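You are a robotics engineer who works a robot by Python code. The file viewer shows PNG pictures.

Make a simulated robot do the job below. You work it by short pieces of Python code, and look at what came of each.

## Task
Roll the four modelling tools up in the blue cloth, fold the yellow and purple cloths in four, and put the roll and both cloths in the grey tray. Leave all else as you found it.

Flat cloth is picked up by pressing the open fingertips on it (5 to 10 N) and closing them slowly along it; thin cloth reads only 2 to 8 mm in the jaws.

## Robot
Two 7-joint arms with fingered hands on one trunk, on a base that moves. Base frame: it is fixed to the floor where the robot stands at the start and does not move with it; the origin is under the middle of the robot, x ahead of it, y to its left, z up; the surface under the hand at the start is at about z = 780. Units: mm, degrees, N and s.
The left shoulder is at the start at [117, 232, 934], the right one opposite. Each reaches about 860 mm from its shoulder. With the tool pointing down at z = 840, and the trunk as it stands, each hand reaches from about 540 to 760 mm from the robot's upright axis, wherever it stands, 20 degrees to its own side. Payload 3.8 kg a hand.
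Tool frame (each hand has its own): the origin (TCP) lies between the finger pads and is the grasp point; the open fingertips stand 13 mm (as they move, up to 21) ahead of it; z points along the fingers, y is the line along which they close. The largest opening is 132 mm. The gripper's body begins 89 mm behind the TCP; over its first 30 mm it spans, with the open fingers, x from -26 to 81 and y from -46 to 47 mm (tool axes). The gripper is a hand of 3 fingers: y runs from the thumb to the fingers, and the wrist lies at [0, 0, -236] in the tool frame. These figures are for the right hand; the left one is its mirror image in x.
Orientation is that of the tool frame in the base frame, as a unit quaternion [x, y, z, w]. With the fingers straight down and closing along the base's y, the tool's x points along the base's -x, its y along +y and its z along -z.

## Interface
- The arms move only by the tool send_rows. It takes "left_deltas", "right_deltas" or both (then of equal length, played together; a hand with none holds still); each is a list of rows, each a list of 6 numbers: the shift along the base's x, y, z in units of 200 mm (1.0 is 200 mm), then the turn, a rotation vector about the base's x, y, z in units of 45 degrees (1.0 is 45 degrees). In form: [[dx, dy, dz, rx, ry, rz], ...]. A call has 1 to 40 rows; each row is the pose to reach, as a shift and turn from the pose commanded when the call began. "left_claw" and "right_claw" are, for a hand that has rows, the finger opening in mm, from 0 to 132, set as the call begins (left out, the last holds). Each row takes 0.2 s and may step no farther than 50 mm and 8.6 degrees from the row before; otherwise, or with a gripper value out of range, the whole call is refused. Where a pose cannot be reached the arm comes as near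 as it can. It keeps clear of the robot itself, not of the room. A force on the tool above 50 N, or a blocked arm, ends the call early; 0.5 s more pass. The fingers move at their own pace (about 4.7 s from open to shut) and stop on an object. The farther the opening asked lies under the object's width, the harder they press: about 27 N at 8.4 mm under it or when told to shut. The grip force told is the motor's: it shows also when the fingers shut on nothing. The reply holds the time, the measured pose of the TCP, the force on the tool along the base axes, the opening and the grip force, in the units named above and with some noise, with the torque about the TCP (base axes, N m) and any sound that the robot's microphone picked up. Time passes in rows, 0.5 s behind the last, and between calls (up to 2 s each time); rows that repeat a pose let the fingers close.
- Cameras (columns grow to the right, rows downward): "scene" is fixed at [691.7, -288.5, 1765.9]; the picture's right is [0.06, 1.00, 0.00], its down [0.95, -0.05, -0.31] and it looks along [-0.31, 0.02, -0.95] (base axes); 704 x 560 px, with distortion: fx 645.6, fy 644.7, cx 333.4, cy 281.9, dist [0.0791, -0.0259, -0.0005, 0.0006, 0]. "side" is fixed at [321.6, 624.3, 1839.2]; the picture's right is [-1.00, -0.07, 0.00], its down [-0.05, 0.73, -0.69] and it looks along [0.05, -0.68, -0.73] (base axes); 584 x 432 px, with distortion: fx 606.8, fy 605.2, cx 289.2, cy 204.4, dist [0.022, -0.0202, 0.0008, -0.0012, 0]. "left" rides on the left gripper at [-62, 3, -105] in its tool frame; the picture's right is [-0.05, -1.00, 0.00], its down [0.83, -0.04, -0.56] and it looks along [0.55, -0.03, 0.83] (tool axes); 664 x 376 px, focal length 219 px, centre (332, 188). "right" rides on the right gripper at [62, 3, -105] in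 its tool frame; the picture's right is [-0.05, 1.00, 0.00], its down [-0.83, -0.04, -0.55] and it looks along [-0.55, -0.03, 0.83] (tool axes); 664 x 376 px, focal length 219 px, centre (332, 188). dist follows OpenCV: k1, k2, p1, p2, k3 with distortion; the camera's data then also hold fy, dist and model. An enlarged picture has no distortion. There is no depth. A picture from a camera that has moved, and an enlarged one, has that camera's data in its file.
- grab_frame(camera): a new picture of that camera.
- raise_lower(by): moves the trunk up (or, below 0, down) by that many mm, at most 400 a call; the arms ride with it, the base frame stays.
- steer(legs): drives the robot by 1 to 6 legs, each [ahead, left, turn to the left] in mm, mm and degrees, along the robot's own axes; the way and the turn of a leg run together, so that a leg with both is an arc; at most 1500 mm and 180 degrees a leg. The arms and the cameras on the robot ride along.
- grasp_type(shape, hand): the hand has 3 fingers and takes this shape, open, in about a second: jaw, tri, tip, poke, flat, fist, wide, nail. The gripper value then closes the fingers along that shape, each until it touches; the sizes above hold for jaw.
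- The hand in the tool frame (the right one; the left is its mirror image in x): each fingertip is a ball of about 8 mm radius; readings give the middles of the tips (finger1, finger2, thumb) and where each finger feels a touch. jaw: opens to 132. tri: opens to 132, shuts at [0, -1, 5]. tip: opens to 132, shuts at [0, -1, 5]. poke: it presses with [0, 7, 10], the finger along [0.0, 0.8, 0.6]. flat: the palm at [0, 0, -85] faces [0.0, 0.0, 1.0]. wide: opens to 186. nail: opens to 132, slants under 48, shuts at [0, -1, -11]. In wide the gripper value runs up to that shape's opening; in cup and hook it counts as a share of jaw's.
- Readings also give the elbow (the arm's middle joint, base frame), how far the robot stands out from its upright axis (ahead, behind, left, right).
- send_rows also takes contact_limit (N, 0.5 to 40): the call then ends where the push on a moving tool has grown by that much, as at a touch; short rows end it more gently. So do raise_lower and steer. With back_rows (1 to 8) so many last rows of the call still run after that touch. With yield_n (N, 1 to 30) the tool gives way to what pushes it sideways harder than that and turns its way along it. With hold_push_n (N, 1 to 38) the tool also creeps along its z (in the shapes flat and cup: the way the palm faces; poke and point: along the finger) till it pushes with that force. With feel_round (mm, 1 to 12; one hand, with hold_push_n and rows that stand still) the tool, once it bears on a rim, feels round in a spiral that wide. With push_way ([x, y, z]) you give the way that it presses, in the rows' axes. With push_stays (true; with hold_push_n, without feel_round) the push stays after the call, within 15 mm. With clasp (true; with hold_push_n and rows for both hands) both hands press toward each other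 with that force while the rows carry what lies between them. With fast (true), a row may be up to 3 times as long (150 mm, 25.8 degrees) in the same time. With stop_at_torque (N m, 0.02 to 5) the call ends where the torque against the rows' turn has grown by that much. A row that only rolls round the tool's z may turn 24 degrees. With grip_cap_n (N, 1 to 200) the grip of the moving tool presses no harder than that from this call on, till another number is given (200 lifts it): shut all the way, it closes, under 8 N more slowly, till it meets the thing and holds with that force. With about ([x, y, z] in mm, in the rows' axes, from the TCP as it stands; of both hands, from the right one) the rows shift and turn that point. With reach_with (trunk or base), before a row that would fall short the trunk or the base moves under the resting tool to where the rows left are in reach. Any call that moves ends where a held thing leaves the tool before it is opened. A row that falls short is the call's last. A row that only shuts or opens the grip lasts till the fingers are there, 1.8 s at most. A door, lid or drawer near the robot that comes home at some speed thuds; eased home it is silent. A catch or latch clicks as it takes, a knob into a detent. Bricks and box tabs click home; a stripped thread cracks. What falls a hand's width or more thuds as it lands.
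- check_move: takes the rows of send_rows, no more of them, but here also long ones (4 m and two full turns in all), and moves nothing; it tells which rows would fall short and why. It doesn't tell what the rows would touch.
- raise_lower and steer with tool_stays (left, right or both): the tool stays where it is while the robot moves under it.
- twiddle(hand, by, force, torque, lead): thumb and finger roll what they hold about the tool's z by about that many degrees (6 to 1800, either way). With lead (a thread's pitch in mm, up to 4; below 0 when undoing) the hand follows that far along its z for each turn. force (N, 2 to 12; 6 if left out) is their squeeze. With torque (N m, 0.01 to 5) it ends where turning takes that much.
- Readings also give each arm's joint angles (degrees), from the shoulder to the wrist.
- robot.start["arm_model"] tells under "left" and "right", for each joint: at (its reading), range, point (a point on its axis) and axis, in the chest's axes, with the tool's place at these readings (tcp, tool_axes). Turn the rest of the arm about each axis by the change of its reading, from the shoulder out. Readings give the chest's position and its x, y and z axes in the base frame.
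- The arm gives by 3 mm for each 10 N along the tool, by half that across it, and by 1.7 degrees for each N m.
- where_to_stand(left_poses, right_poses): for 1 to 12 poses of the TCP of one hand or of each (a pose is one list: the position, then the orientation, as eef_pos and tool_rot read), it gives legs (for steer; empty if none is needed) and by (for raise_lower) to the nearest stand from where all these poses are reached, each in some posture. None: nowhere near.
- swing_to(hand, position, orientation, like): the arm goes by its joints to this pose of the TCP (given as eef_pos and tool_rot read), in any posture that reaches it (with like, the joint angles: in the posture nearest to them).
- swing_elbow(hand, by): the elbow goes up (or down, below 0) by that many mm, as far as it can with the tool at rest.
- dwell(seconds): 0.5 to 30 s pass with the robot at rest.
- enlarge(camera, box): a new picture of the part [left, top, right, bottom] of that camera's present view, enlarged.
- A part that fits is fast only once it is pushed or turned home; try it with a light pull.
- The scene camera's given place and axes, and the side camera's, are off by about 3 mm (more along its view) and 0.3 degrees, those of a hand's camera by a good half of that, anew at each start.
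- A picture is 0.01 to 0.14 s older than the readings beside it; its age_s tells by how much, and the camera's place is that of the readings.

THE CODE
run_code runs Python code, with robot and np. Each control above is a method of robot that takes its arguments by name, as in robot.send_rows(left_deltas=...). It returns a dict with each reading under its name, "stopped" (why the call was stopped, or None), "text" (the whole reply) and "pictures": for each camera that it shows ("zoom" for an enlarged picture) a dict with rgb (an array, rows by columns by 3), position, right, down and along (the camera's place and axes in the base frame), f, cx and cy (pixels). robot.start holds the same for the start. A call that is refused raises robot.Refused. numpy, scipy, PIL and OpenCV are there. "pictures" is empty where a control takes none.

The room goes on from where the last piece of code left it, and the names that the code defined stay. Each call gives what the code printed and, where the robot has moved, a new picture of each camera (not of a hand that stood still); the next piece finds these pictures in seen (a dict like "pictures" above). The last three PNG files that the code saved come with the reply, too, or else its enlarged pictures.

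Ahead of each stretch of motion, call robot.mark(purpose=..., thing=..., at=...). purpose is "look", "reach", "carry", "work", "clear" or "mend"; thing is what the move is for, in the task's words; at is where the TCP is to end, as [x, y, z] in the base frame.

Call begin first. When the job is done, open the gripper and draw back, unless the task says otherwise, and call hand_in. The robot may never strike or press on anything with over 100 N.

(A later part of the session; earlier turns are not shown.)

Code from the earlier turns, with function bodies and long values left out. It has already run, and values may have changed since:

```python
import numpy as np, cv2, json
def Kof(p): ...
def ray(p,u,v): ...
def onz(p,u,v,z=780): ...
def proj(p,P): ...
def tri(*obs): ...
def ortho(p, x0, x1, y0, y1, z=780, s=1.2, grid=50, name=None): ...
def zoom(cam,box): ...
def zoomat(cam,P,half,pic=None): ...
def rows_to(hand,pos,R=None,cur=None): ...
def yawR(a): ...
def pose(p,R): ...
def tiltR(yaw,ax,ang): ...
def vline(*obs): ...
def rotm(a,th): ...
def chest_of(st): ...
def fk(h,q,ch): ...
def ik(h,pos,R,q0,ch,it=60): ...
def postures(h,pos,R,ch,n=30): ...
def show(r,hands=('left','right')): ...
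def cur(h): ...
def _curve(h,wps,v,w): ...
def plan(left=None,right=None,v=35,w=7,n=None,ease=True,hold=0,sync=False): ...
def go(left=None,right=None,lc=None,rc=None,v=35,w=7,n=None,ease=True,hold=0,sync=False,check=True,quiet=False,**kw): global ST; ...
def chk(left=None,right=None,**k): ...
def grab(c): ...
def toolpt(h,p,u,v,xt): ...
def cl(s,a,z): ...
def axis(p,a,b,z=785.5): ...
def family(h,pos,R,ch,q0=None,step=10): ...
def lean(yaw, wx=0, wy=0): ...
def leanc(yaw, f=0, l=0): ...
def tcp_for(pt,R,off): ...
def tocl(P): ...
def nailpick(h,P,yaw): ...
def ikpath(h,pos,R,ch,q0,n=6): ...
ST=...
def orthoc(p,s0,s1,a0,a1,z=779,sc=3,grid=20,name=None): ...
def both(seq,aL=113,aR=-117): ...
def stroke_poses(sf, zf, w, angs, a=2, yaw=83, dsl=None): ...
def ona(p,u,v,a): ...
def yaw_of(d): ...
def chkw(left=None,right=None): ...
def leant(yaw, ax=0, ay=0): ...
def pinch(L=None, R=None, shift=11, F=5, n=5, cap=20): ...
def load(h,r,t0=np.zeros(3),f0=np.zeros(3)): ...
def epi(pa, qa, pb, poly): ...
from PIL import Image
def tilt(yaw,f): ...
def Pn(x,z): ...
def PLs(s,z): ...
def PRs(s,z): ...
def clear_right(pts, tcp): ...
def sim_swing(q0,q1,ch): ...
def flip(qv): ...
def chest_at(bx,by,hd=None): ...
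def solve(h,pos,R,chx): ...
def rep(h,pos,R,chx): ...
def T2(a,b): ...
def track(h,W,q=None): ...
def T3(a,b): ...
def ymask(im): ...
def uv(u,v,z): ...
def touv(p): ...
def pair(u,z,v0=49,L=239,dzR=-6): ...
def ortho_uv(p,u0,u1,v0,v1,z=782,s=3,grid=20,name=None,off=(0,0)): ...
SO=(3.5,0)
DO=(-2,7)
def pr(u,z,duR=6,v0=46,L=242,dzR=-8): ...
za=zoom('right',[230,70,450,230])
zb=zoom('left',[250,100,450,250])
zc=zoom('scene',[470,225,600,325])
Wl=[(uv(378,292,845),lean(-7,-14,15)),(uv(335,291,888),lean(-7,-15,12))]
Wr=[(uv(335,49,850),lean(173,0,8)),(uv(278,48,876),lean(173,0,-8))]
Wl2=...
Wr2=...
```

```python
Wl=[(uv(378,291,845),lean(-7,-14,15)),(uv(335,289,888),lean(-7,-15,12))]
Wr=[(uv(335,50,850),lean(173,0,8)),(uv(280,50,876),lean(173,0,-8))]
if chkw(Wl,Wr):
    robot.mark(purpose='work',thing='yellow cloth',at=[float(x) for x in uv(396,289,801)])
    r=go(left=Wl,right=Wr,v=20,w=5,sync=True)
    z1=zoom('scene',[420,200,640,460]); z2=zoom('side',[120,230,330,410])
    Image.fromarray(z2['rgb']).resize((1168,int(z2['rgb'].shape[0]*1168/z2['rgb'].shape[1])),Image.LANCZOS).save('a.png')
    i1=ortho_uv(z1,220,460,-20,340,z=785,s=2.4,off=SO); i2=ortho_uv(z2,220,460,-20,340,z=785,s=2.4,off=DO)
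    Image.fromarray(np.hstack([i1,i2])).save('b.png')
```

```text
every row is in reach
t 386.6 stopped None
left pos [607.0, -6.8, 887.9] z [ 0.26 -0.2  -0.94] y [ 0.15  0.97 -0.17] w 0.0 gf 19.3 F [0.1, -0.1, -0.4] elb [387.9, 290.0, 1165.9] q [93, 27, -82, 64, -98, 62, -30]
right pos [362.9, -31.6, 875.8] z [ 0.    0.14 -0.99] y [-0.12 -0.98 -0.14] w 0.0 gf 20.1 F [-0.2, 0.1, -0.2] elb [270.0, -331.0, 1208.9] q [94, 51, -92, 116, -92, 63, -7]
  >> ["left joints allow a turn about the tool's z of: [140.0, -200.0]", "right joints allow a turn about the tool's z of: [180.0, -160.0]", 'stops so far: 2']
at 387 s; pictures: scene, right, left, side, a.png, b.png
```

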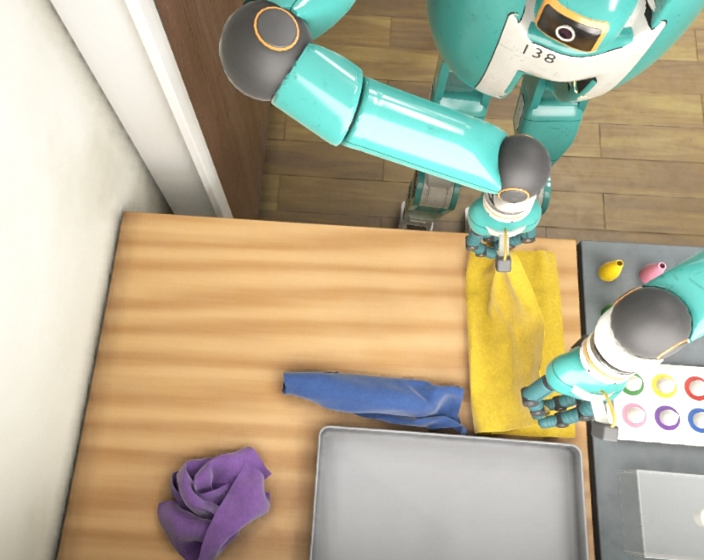

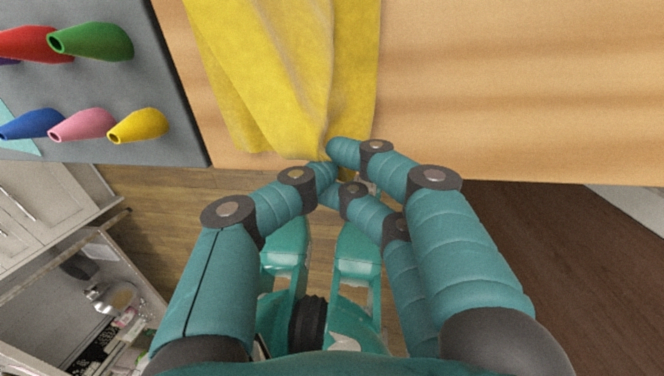

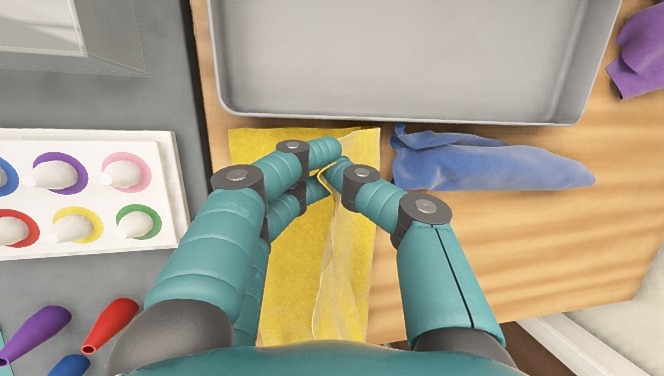

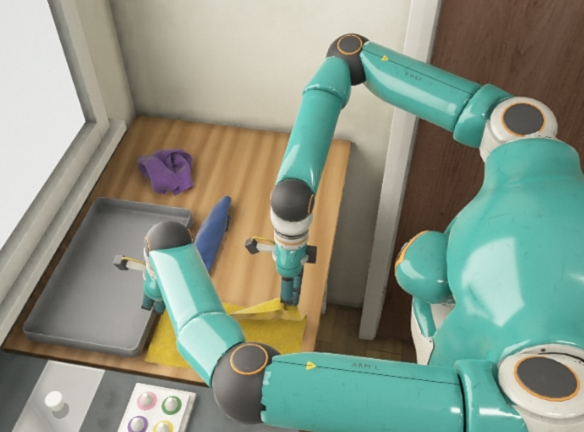

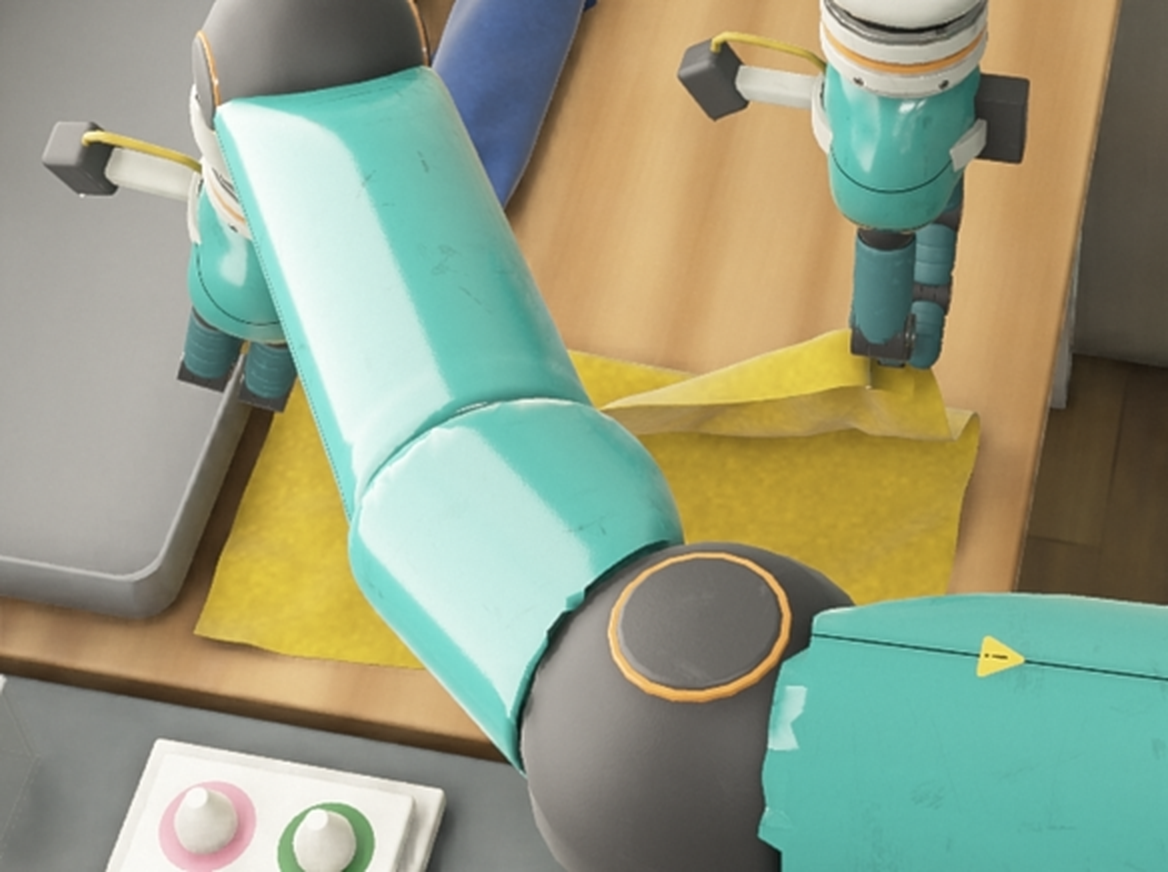

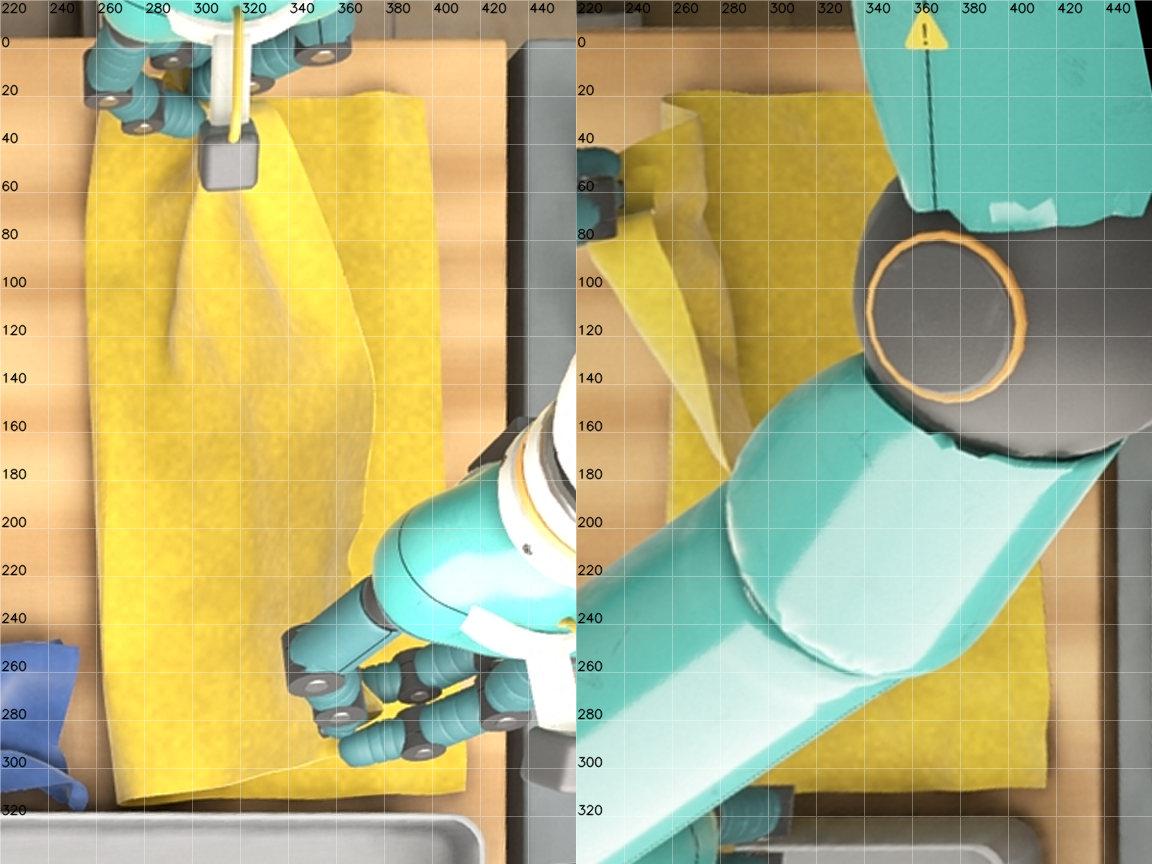

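```python
Wl2=[(uv(366,289,860),lean(-7,-14,15)),(uv(388,289,835),lean(-7,-14,18))]
Wr2=[(uv(318,49,862),lean(173,0,-18)),(uv(345,49,838),lean(173,0,-25))]
if chkw(Wl2,Wr2):
    r=go(left=Wl2,right=Wr2,v=18,w=5,sync=True)
    z1=zoom('scene',[420,200,640,460]); z2=zoom('side',[120,230,330,410])
    Image.fromarray(z2['rgb']).resize((1168,int(z2['rgb'].shape[0]*1168/z2['rgb'].shape[1])),Image.LANCZOS).save('a.png')
    i1=ortho_uv(z1,220,460,-20,340,z=785,s=2.4,off=SO); i2=ortho_uv(z2,220,460,-20,340,z=785,s=2.4,off=DO)
    Image.fromarray(np.hstack([i1,i2])).save('b.png')
    za=zoom('right',[200,60,460,240]);Image.fromarray(za['rgb']).resize((1100,int(za['rgb'].shape[0]*1100/za['rgb'].shape[1])),Image.LANCZOS).save('c.png')
```

```text
every row is in reach
t 388.5 stopped None
left pos [613.2, 44.5, 835.9] z [ 0.23 -0.3  -0.92] y [ 0.16  0.95 -0.27] w 0.0 gf 20.0 F [-0.2, -0.1, -0.2] elb [384.0, 345.8, 1134.9] q [85, 34, -83, 68, -96, 52, -37]
right pos [370.2, 31.4, 838.4] z [ 0.01  0.43 -0.9 ] y [-0.13 -0.9  -0.42] w 0.0 gf 19.5 F [-0.6, 0.0, 0.1] elb [266.0, -332.1, 1150.0] q [83, 48, -88, 111, -94, 48, -13]
  >> ["left joints allow a turn about the tool's z of: [130.0, -210.0]", "right joints allow a turn about the tool's z of: [180.0, -160.0]", 'stops so far: 2']
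at 389 s; pictures: scene, right, left, side, a.png, b.png, c.png
```

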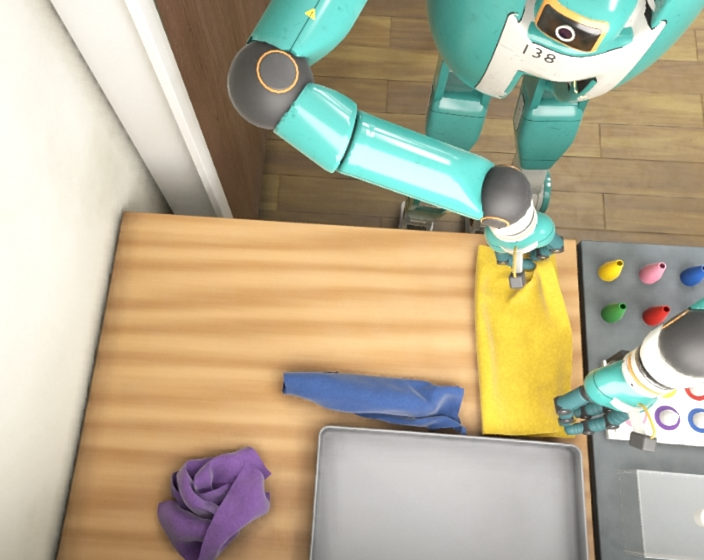

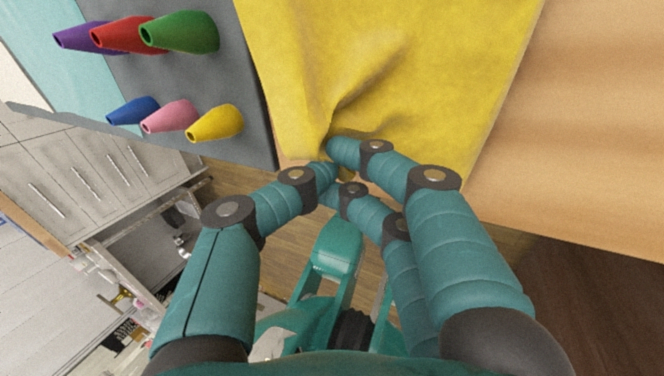

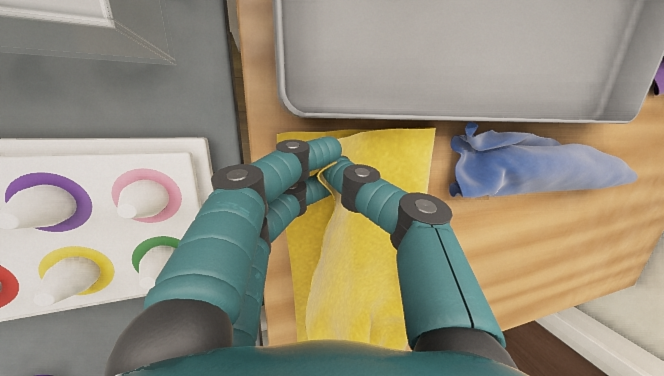

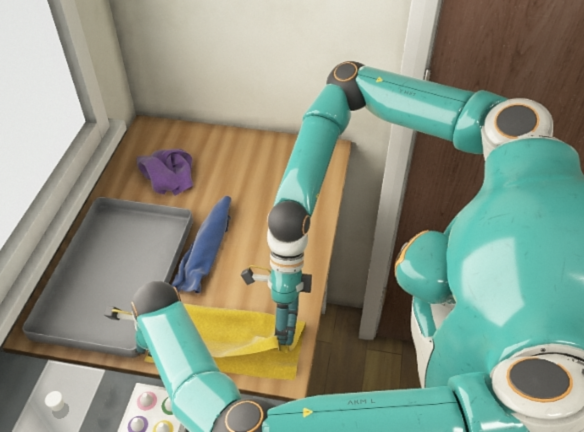

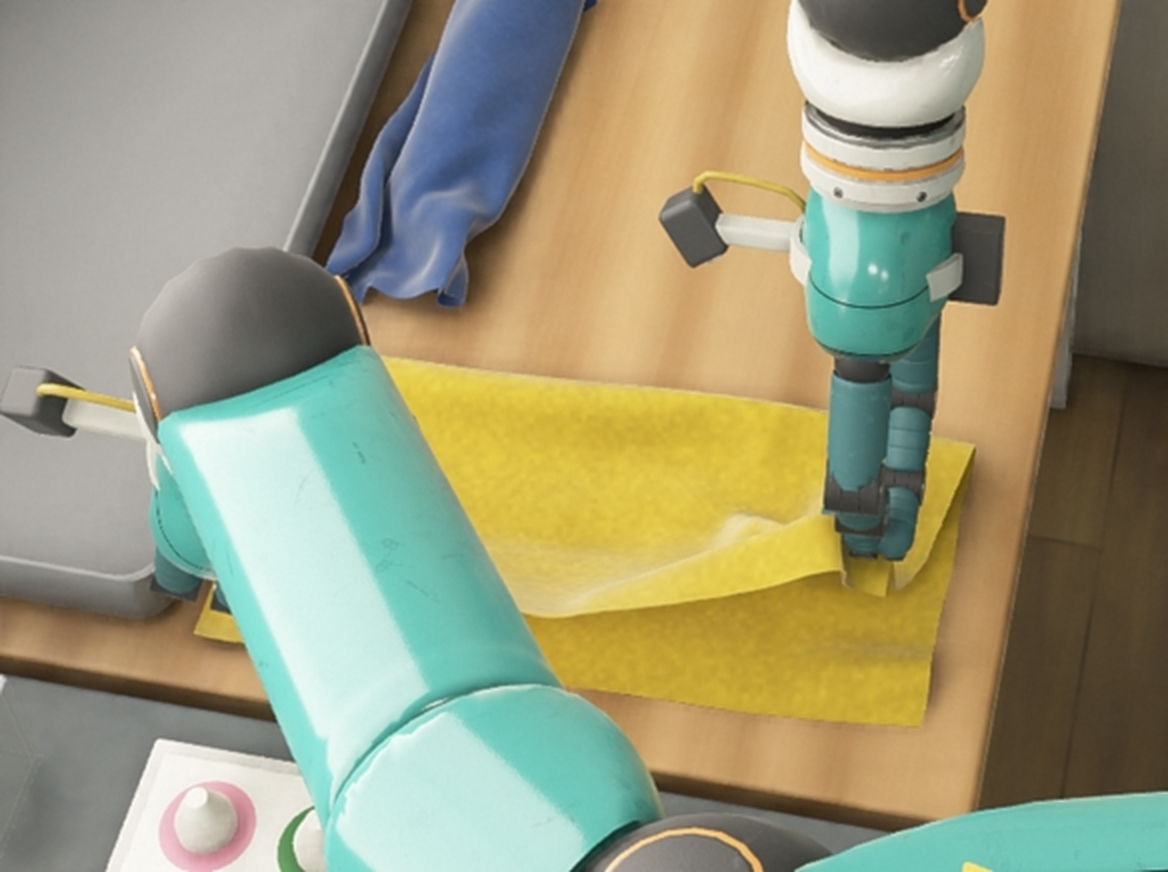

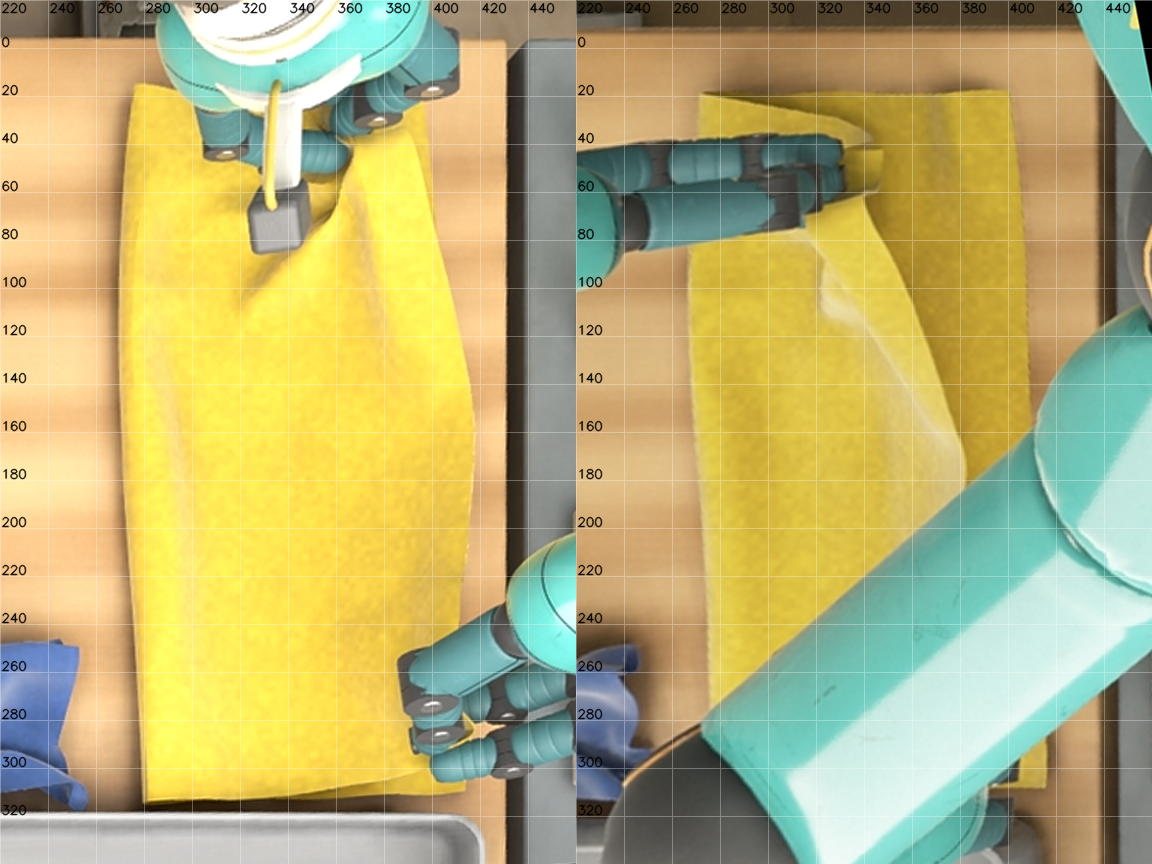

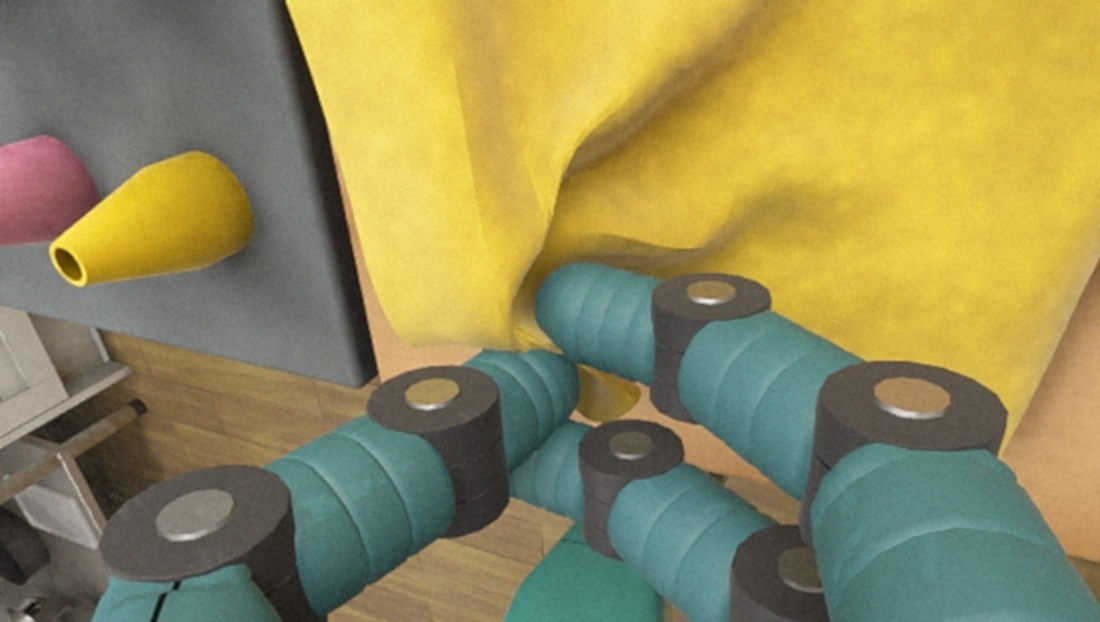

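```python
Wl2=[(uv(394,290,817),lean(-7,-14,18)),(uv(395,290,801),lean(-7,-14,18))]
Wr2=[(uv(350,47,820),lean(173,0,-25)),(uv(348,47,802),lean(173,0,-22))]
if chkw(Wl2,Wr2):
    r=go(left=Wl2,right=Wr2,v=12,w=5,sync=True)
    z1=zoom('scene',[420,200,640,460]); z2=zoom('side',[120,230,330,410])
    Image.fromarray(z2['rgb']).resize((1168,int(z2['rgb'].shape[0]*1168/z2['rgb'].shape[1])),Image.LANCZOS).save('a.png')
    i1=ortho_uv(z1,220,460,-20,340,z=785,s=2.4,off=SO); i2=ortho_uv(z2,220,460,-20,340,z=785,s=2.4,off=DO)
    Image.fromarray(np.hstack([i1,i2])).save('b.png')
    za=zoom('right',[200,60,460,240]);Image.fromarray(za['rgb']).resize((1100,int(za['rgb'].shape[0]*1100/za['rgb'].shape[1])),Image.LANCZOS).save('c.png')
```

```text
every row is in reach
t 390.0 stopped None
left pos [615.6, 51.9, 800.4] z [ 0.24 -0.31 -0.92] y [ 0.16  0.95 -0.28] w 0.0 gf 20.0 F [-0.2, -0.3, -0.2] elb [380.2, 345.2, 1113.9] q [81, 33, -83, 65, -97, 48, -39]
right pos [368.3, 35.5, 801.8] z [-0.    0.37 -0.93] y [-0.12 -0.92 -0.37] w 0.0 gf 20.0 F [-0.4, 0.0, 0.2] elb [274.9, -314.1, 1131.1] q [82, 43, -91, 107, -98, 49, -11]
  >> ["left joints allow a turn about the tool's z of: [130.0, -210.0]", "right joints allow a turn about the tool's z of: [190.0, -160.0]", 'stops so far: 2']
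at 390 s; pictures: scene, right, left, side, a.png, b.png, c.png
```

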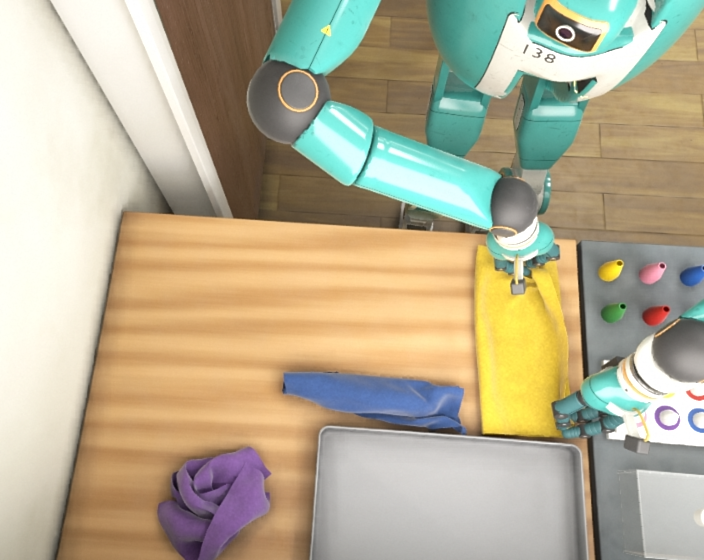

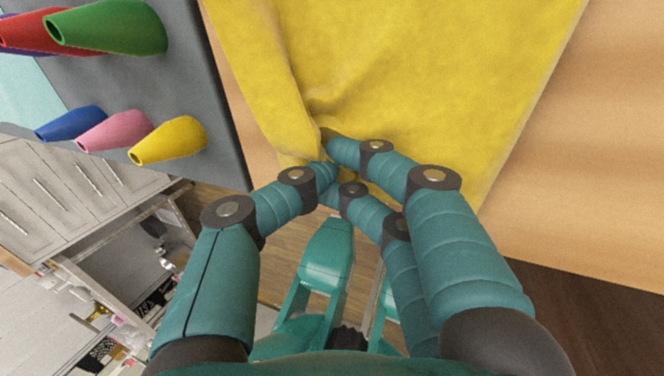

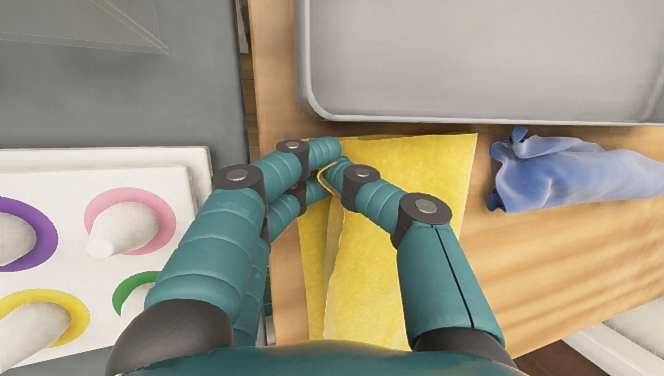

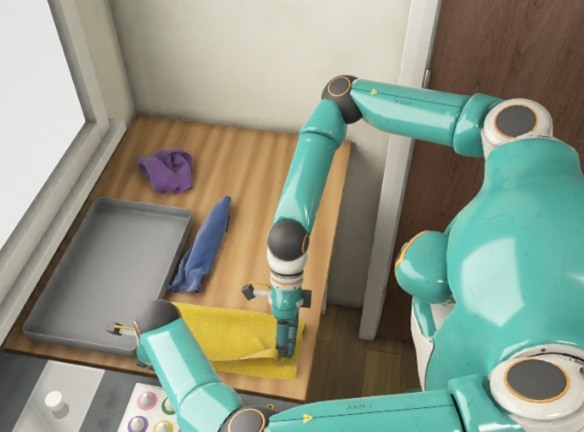

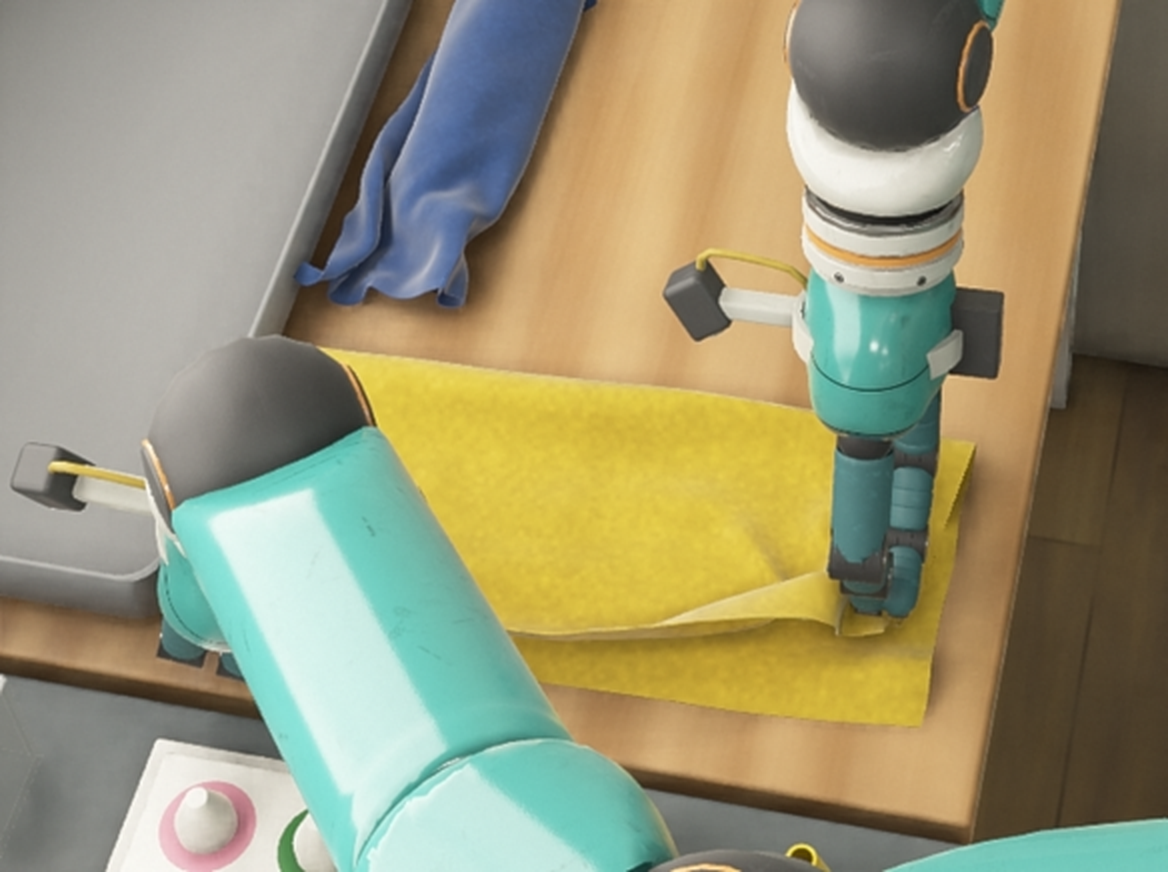

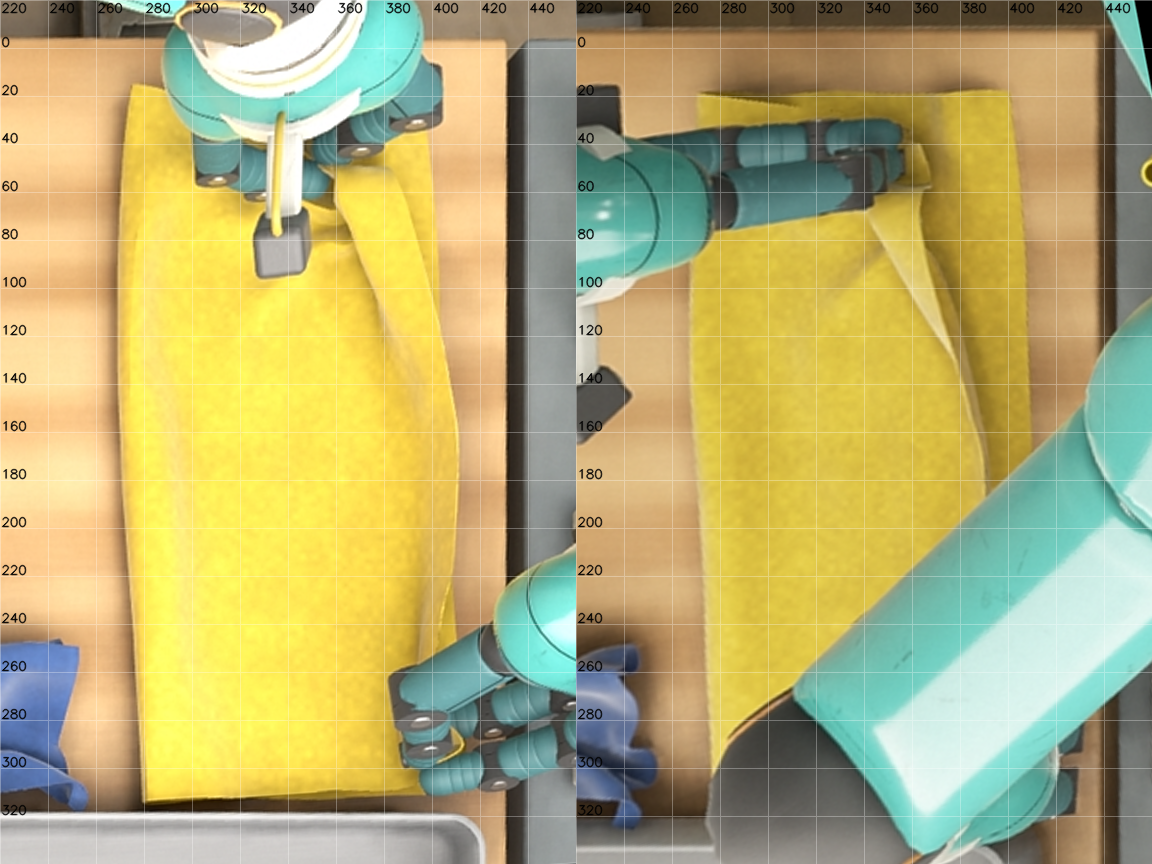

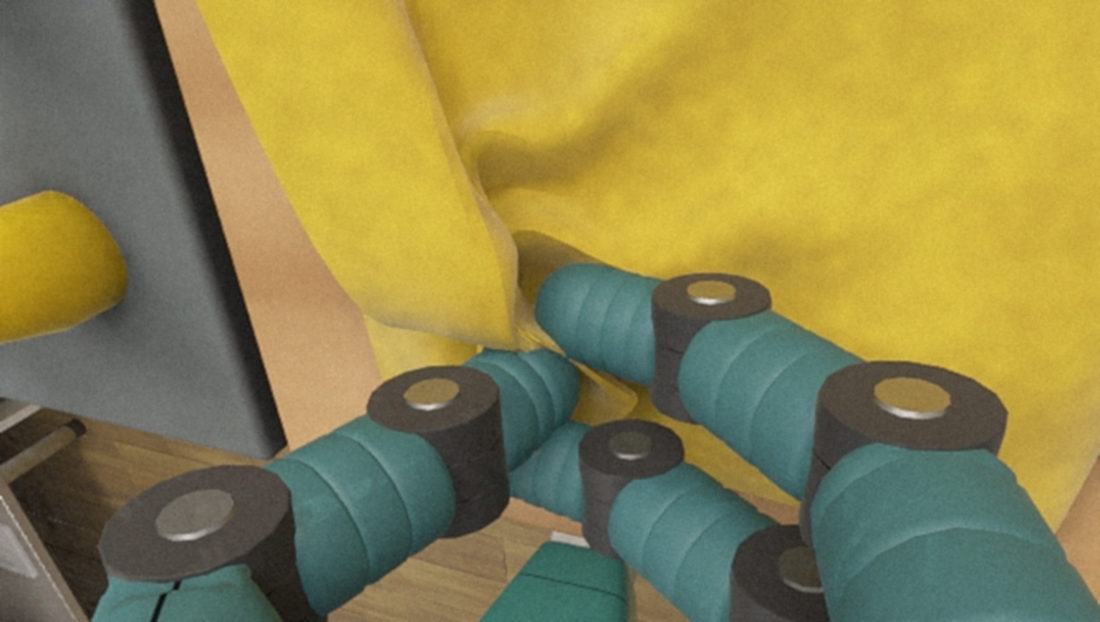

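```python
Wl2=[(uv(406,290,803),lean(-7,-14,16)),(uv(407,290,806),lean(-7,-14,14))]
Wr2=[(uv(358,47,800),lean(173,0,-11)),(uv(369,46,798),lean(173,0,0))]
robot.mark(purpose='clear',thing='yellow cloth',at=[float(x) for x in uv(380,46,860)])
r=go(left=Wl2,right=Wr2,lc=24,rc=42,n=8,ease=False,sync=True)
z1=zoom('scene',[420,200,640,460]); z2=zoom('side',[120,230,330,410])
Image.fromarray(z2['rgb']).resize((1168,int(z2['rgb'].shape[0]*1168/z2['rgb'].shape[1])),Image.LANCZOS).save('a.png')
i1=ortho_uv(z1,220,460,-20,340,z=785,s=2.4,off=SO); i2=ortho_uv(z2,220,460,-20,340,z=785,s=2.4,off=DO)
Image.fromarray(np.hstack([i1,i2])).save('b.png')
za=zoom('right',[200,60,460,240]);Image.fromarray(za['rgb']).resize((1100,int(za['rgb'].shape[0]*1100/za['rgb'].shape[1])),Image.LANCZOS).save('c.png')
```

```text
t 392.2 stopped None
left pos [616.9, 64.8, 806.2] z [ 0.24 -0.24 -0.94] y [ 0.15  0.97 -0.21] w 23.8 gf 0.0 F [0.0, 0.0, -0.5] elb [383.0, 342.0, 1124.1] q [84, 33, -85, 65, -98, 53, -38]
right pos [369.7, 56.3, 798.1] z [-0.   -0.01 -1.  ] y [-0.12 -0.99  0.01] w 42.1 gf 0.0 F [-0.4, -0.1, -0.1] elb [318.0, -211.0, 1155.0] q [93, 26, -96, 98, -98, 67, 2]
  >> ["left joints allow a turn about the tool's z of: [130.0, -210.0]", "right joints allow a turn about the tool's z of: [170.0, -170.0]", 'stops so far: 2']
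at 392 s; pictures: scene, right, left, side, a.png, b.png, c.png
```

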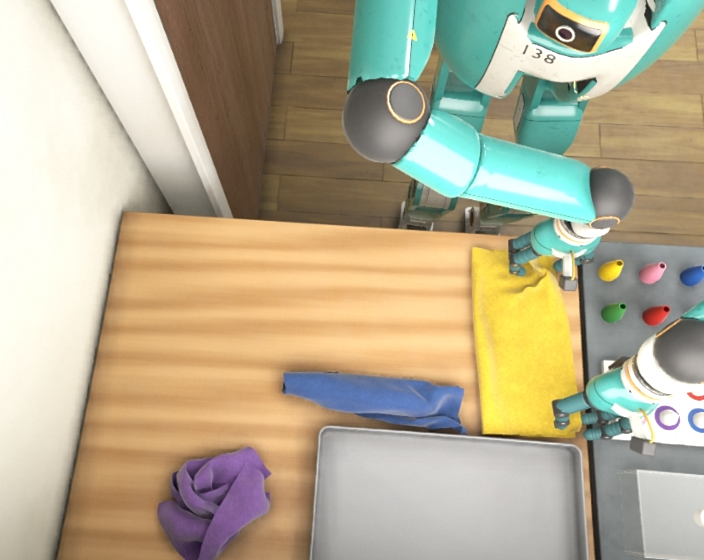

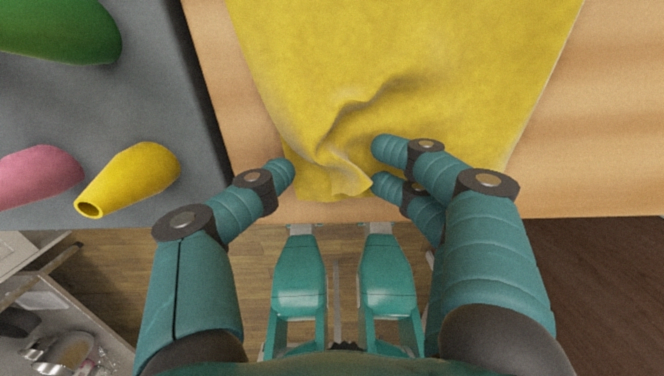

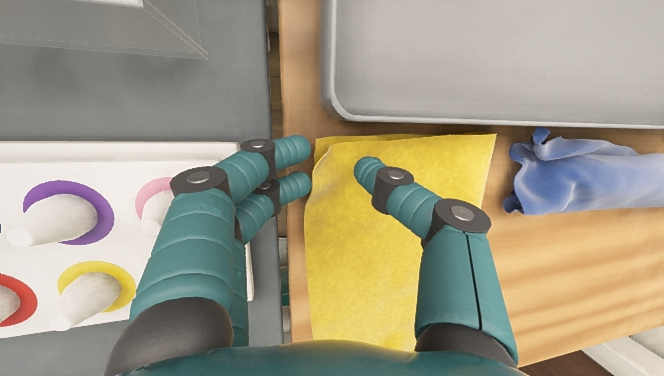

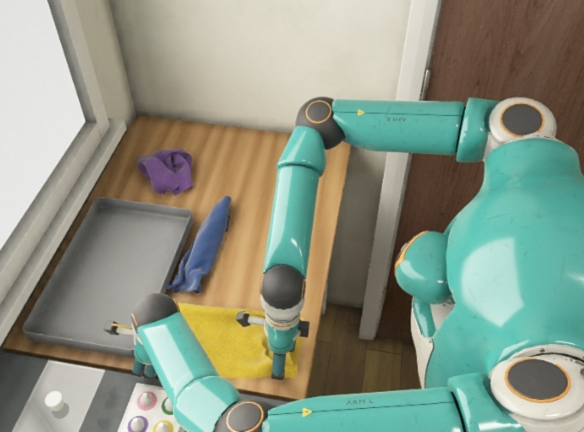

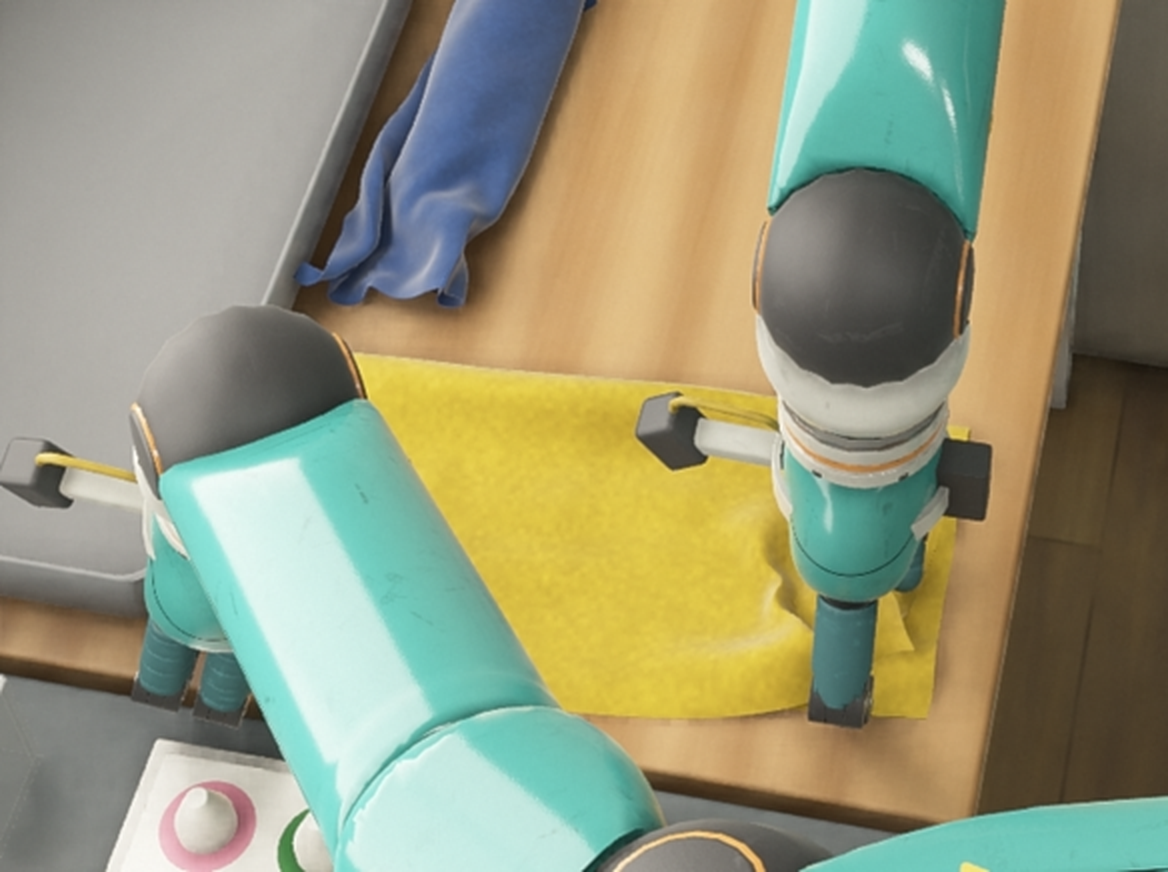

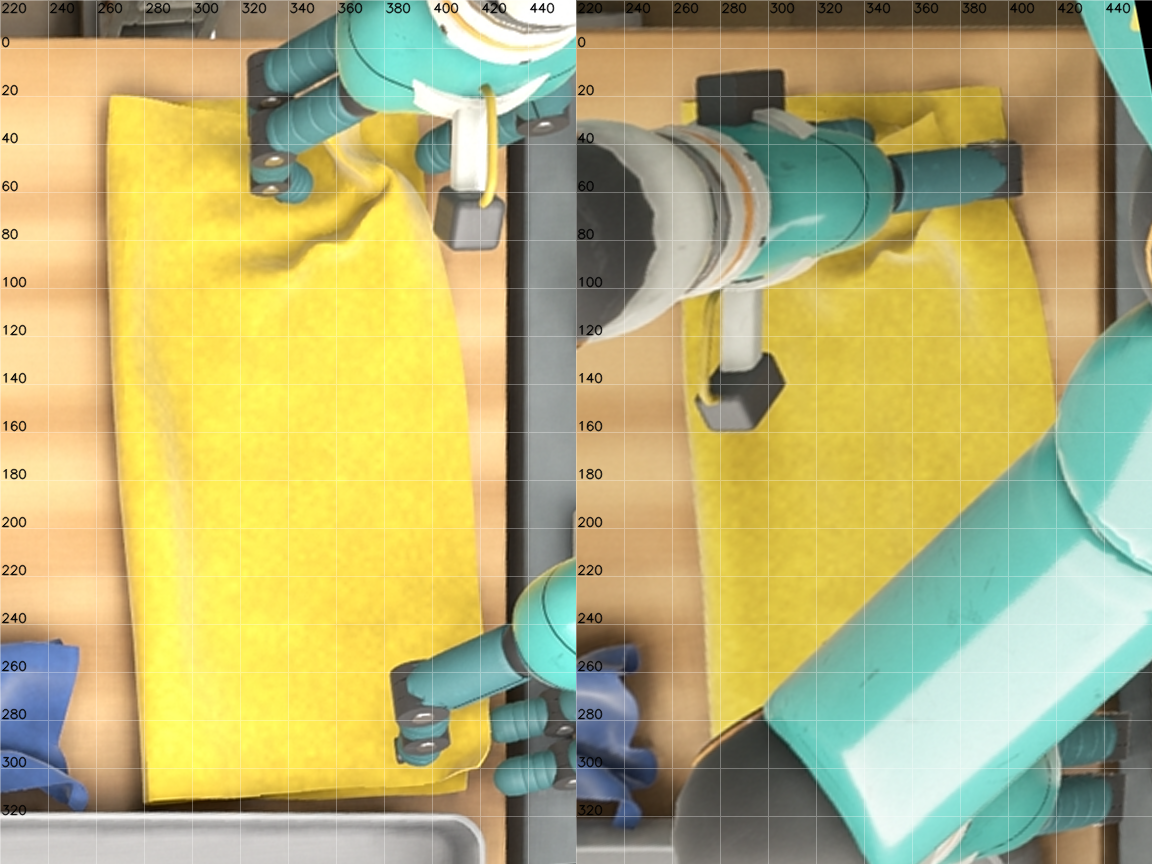

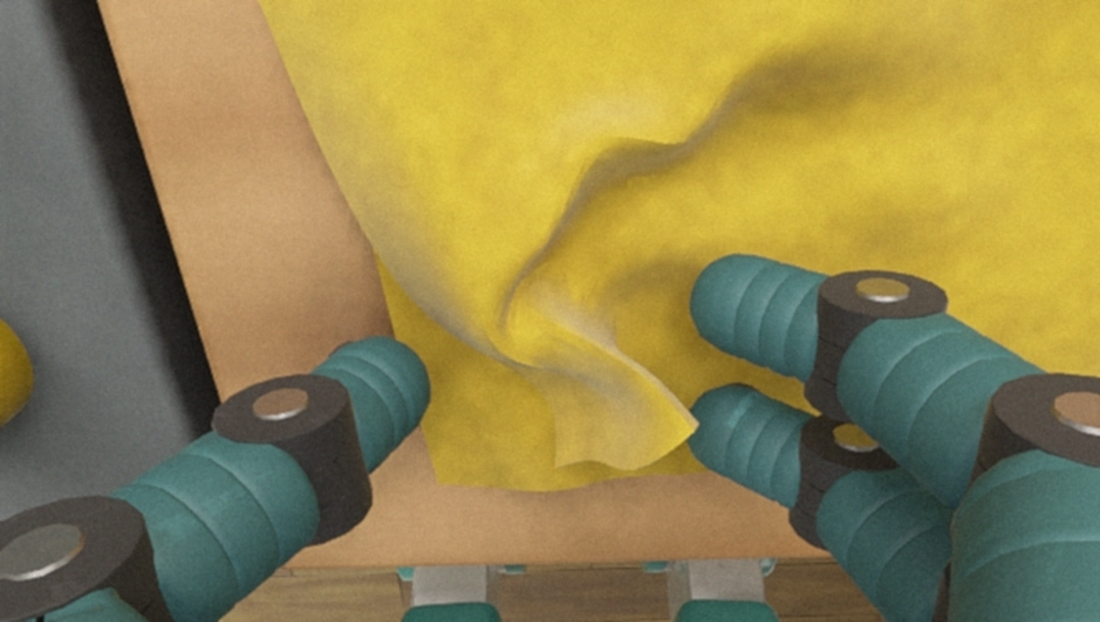

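```python
RLm=lean(81,0,6); RRm=lean(81,0,-6)
Wl=[(uv(405,284,845),lean(-2,-12,12)),(uv(398,225,865),lean(40,-5,8)),(uv(391,166,835),RLm),(uv(390,162.5,812),RLm)]
Wr=[(uv(364,50,840),lean(170,0,0)),(uv(322,105,862),lean(125,0,-4)),(uv(293,163,835),RRm),(uv(292,166.5,812),RRm)]
track('left',Wl); track('right',Wr)
chkw(Wl,Wr)
```

```text
l [611.  63. 845.] err 0.1 [87, 35, -84, 67, -95, 59, -32] elb [ 387.  342. 1148.] 
l [551.  63. 865.] err 0.0 [90, 37, -83, 77, -92, 68, 17] elb [ 388.  350. 1164.] 
l [492.  63. 835.] err 0.0 [87, 37, -84, 85, -93, 69, 65] elb [ 386.  356. 1149.] 
l [488.  63. 812.] err 0.0 [85, 36, -85, 84, -95, 67, 65] elb [ 384.  353. 1137.] 
r [373.  51. 840.] err 0.1 [96, 29, -93, 101, -94, 70, 4] elb [ 317. -223. 1182.] clr 279
r [423.   3. 862.] err 0.0 [94, 38, -90, 98, -90, 69, 35] elb [ 302. -272. 1189.] clr 240
r [477. -33. 835.] err 0.0 [90, 38, -90, 84, -87, 66, 65] elb [ 298. -278. 1167.] clr 235
r [480. -35. 812.] err 0.0 [88, 37, -90, 82, -88, 64, 63] elb [ 299. -273. 1153.] clr 239
every row is in reach
at 392 s; pictures: scene, side
```

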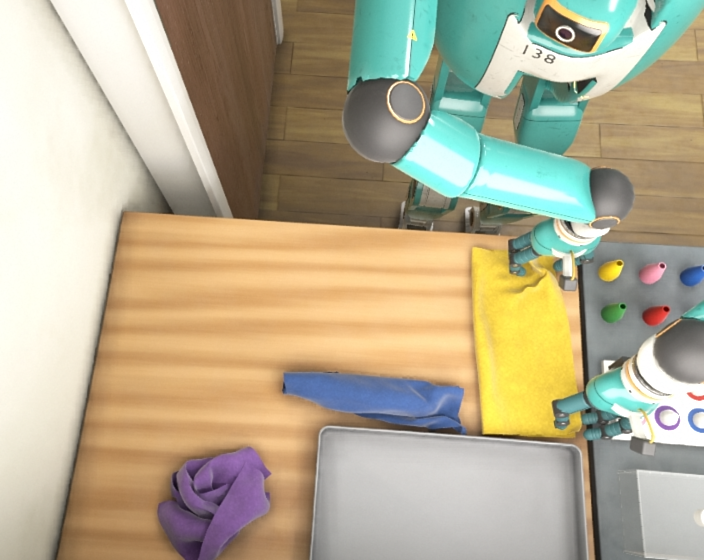

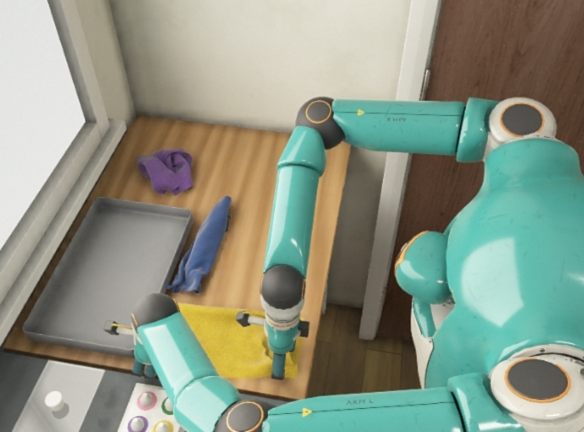

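```python
RLm=lean(81,2.5,7); RRm=lean(81,2.5,-7)
Wl=[(uv(405,284,845),lean(-2,-12,12)),(uv(402,225,865),lean(40,-5,10)),(uv(394,166,832),RLm),(uv(391,162.5,812),RLm)]
Wr=[(uv(364,50,840),lean(170,0,0)),(uv(315,105,862),lean(125,0,-6)),(uv(286,163,832),RRm),(uv(288,166.5,812),RRm)]
robot.mark(purpose='reach',thing='yellow cloth',at=[float(x) for x in uv(391,162.5,796)])
r=go(left=Wl,right=Wr,lc=38,rc=38,v=30,w=7,sync=True)
z1=zoom('scene',[420,200,640,460]); z2=zoom('side',[120,170,330,410])
Image.fromarray(z2['rgb']).resize((1000,int(z2['rgb'].shape[0]*1000/z2['rgb'].shape[1])),Image.LANCZOS).save('a.png')
i1=ortho_uv(z1,220,460,-20,340,z=785,s=2.4,off=SO); i2=ortho_uv(z2,220,460,-20,340,z=785,s=2.4,off=DO)
Image.fromarray(np.hstack([i1,i2])).save('b.png')
i1=ortho_uv(grab('left'),220,460,-20,340,z=783,s=2.4); i2=ortho_uv(grab('right'),220,460,-20,340,z=783,s=2.4)
Image.fromarray(np.hstack([i1,i2])).save('c.png')
```

```text
t 395.7 stopped None
left pos [488.5, 64.2, 812.0] z [-0.05 -0.12 -0.99] y [-0.99  0.16  0.03] w 37.4 gf 0.2 F [0.2, -0.1, -0.2] elb [384.0, 353.1, 1135.8] q [85, 36, -85, 82, -91, 67, 61]
right pos [479.8, -38.6, 811.5] z [-0.04  0.12 -0.99] y [-0.99  0.16  0.06] w 39.6 gf 0.0 F [-0.4, -0.1, 0.0] elb [299.0, -272.9, 1148.9] q [88, 36, -90, 79, -85, 66, 60]
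  >> ["left joints allow a turn about the tool's z of: [230.0, -110.0]", "right joints allow a turn about the tool's z of: [110.0, -230.0]", 'stops so far: 2']
at 396 s; pictures: scene, right, left, side, a.png, b.png, c.png
```

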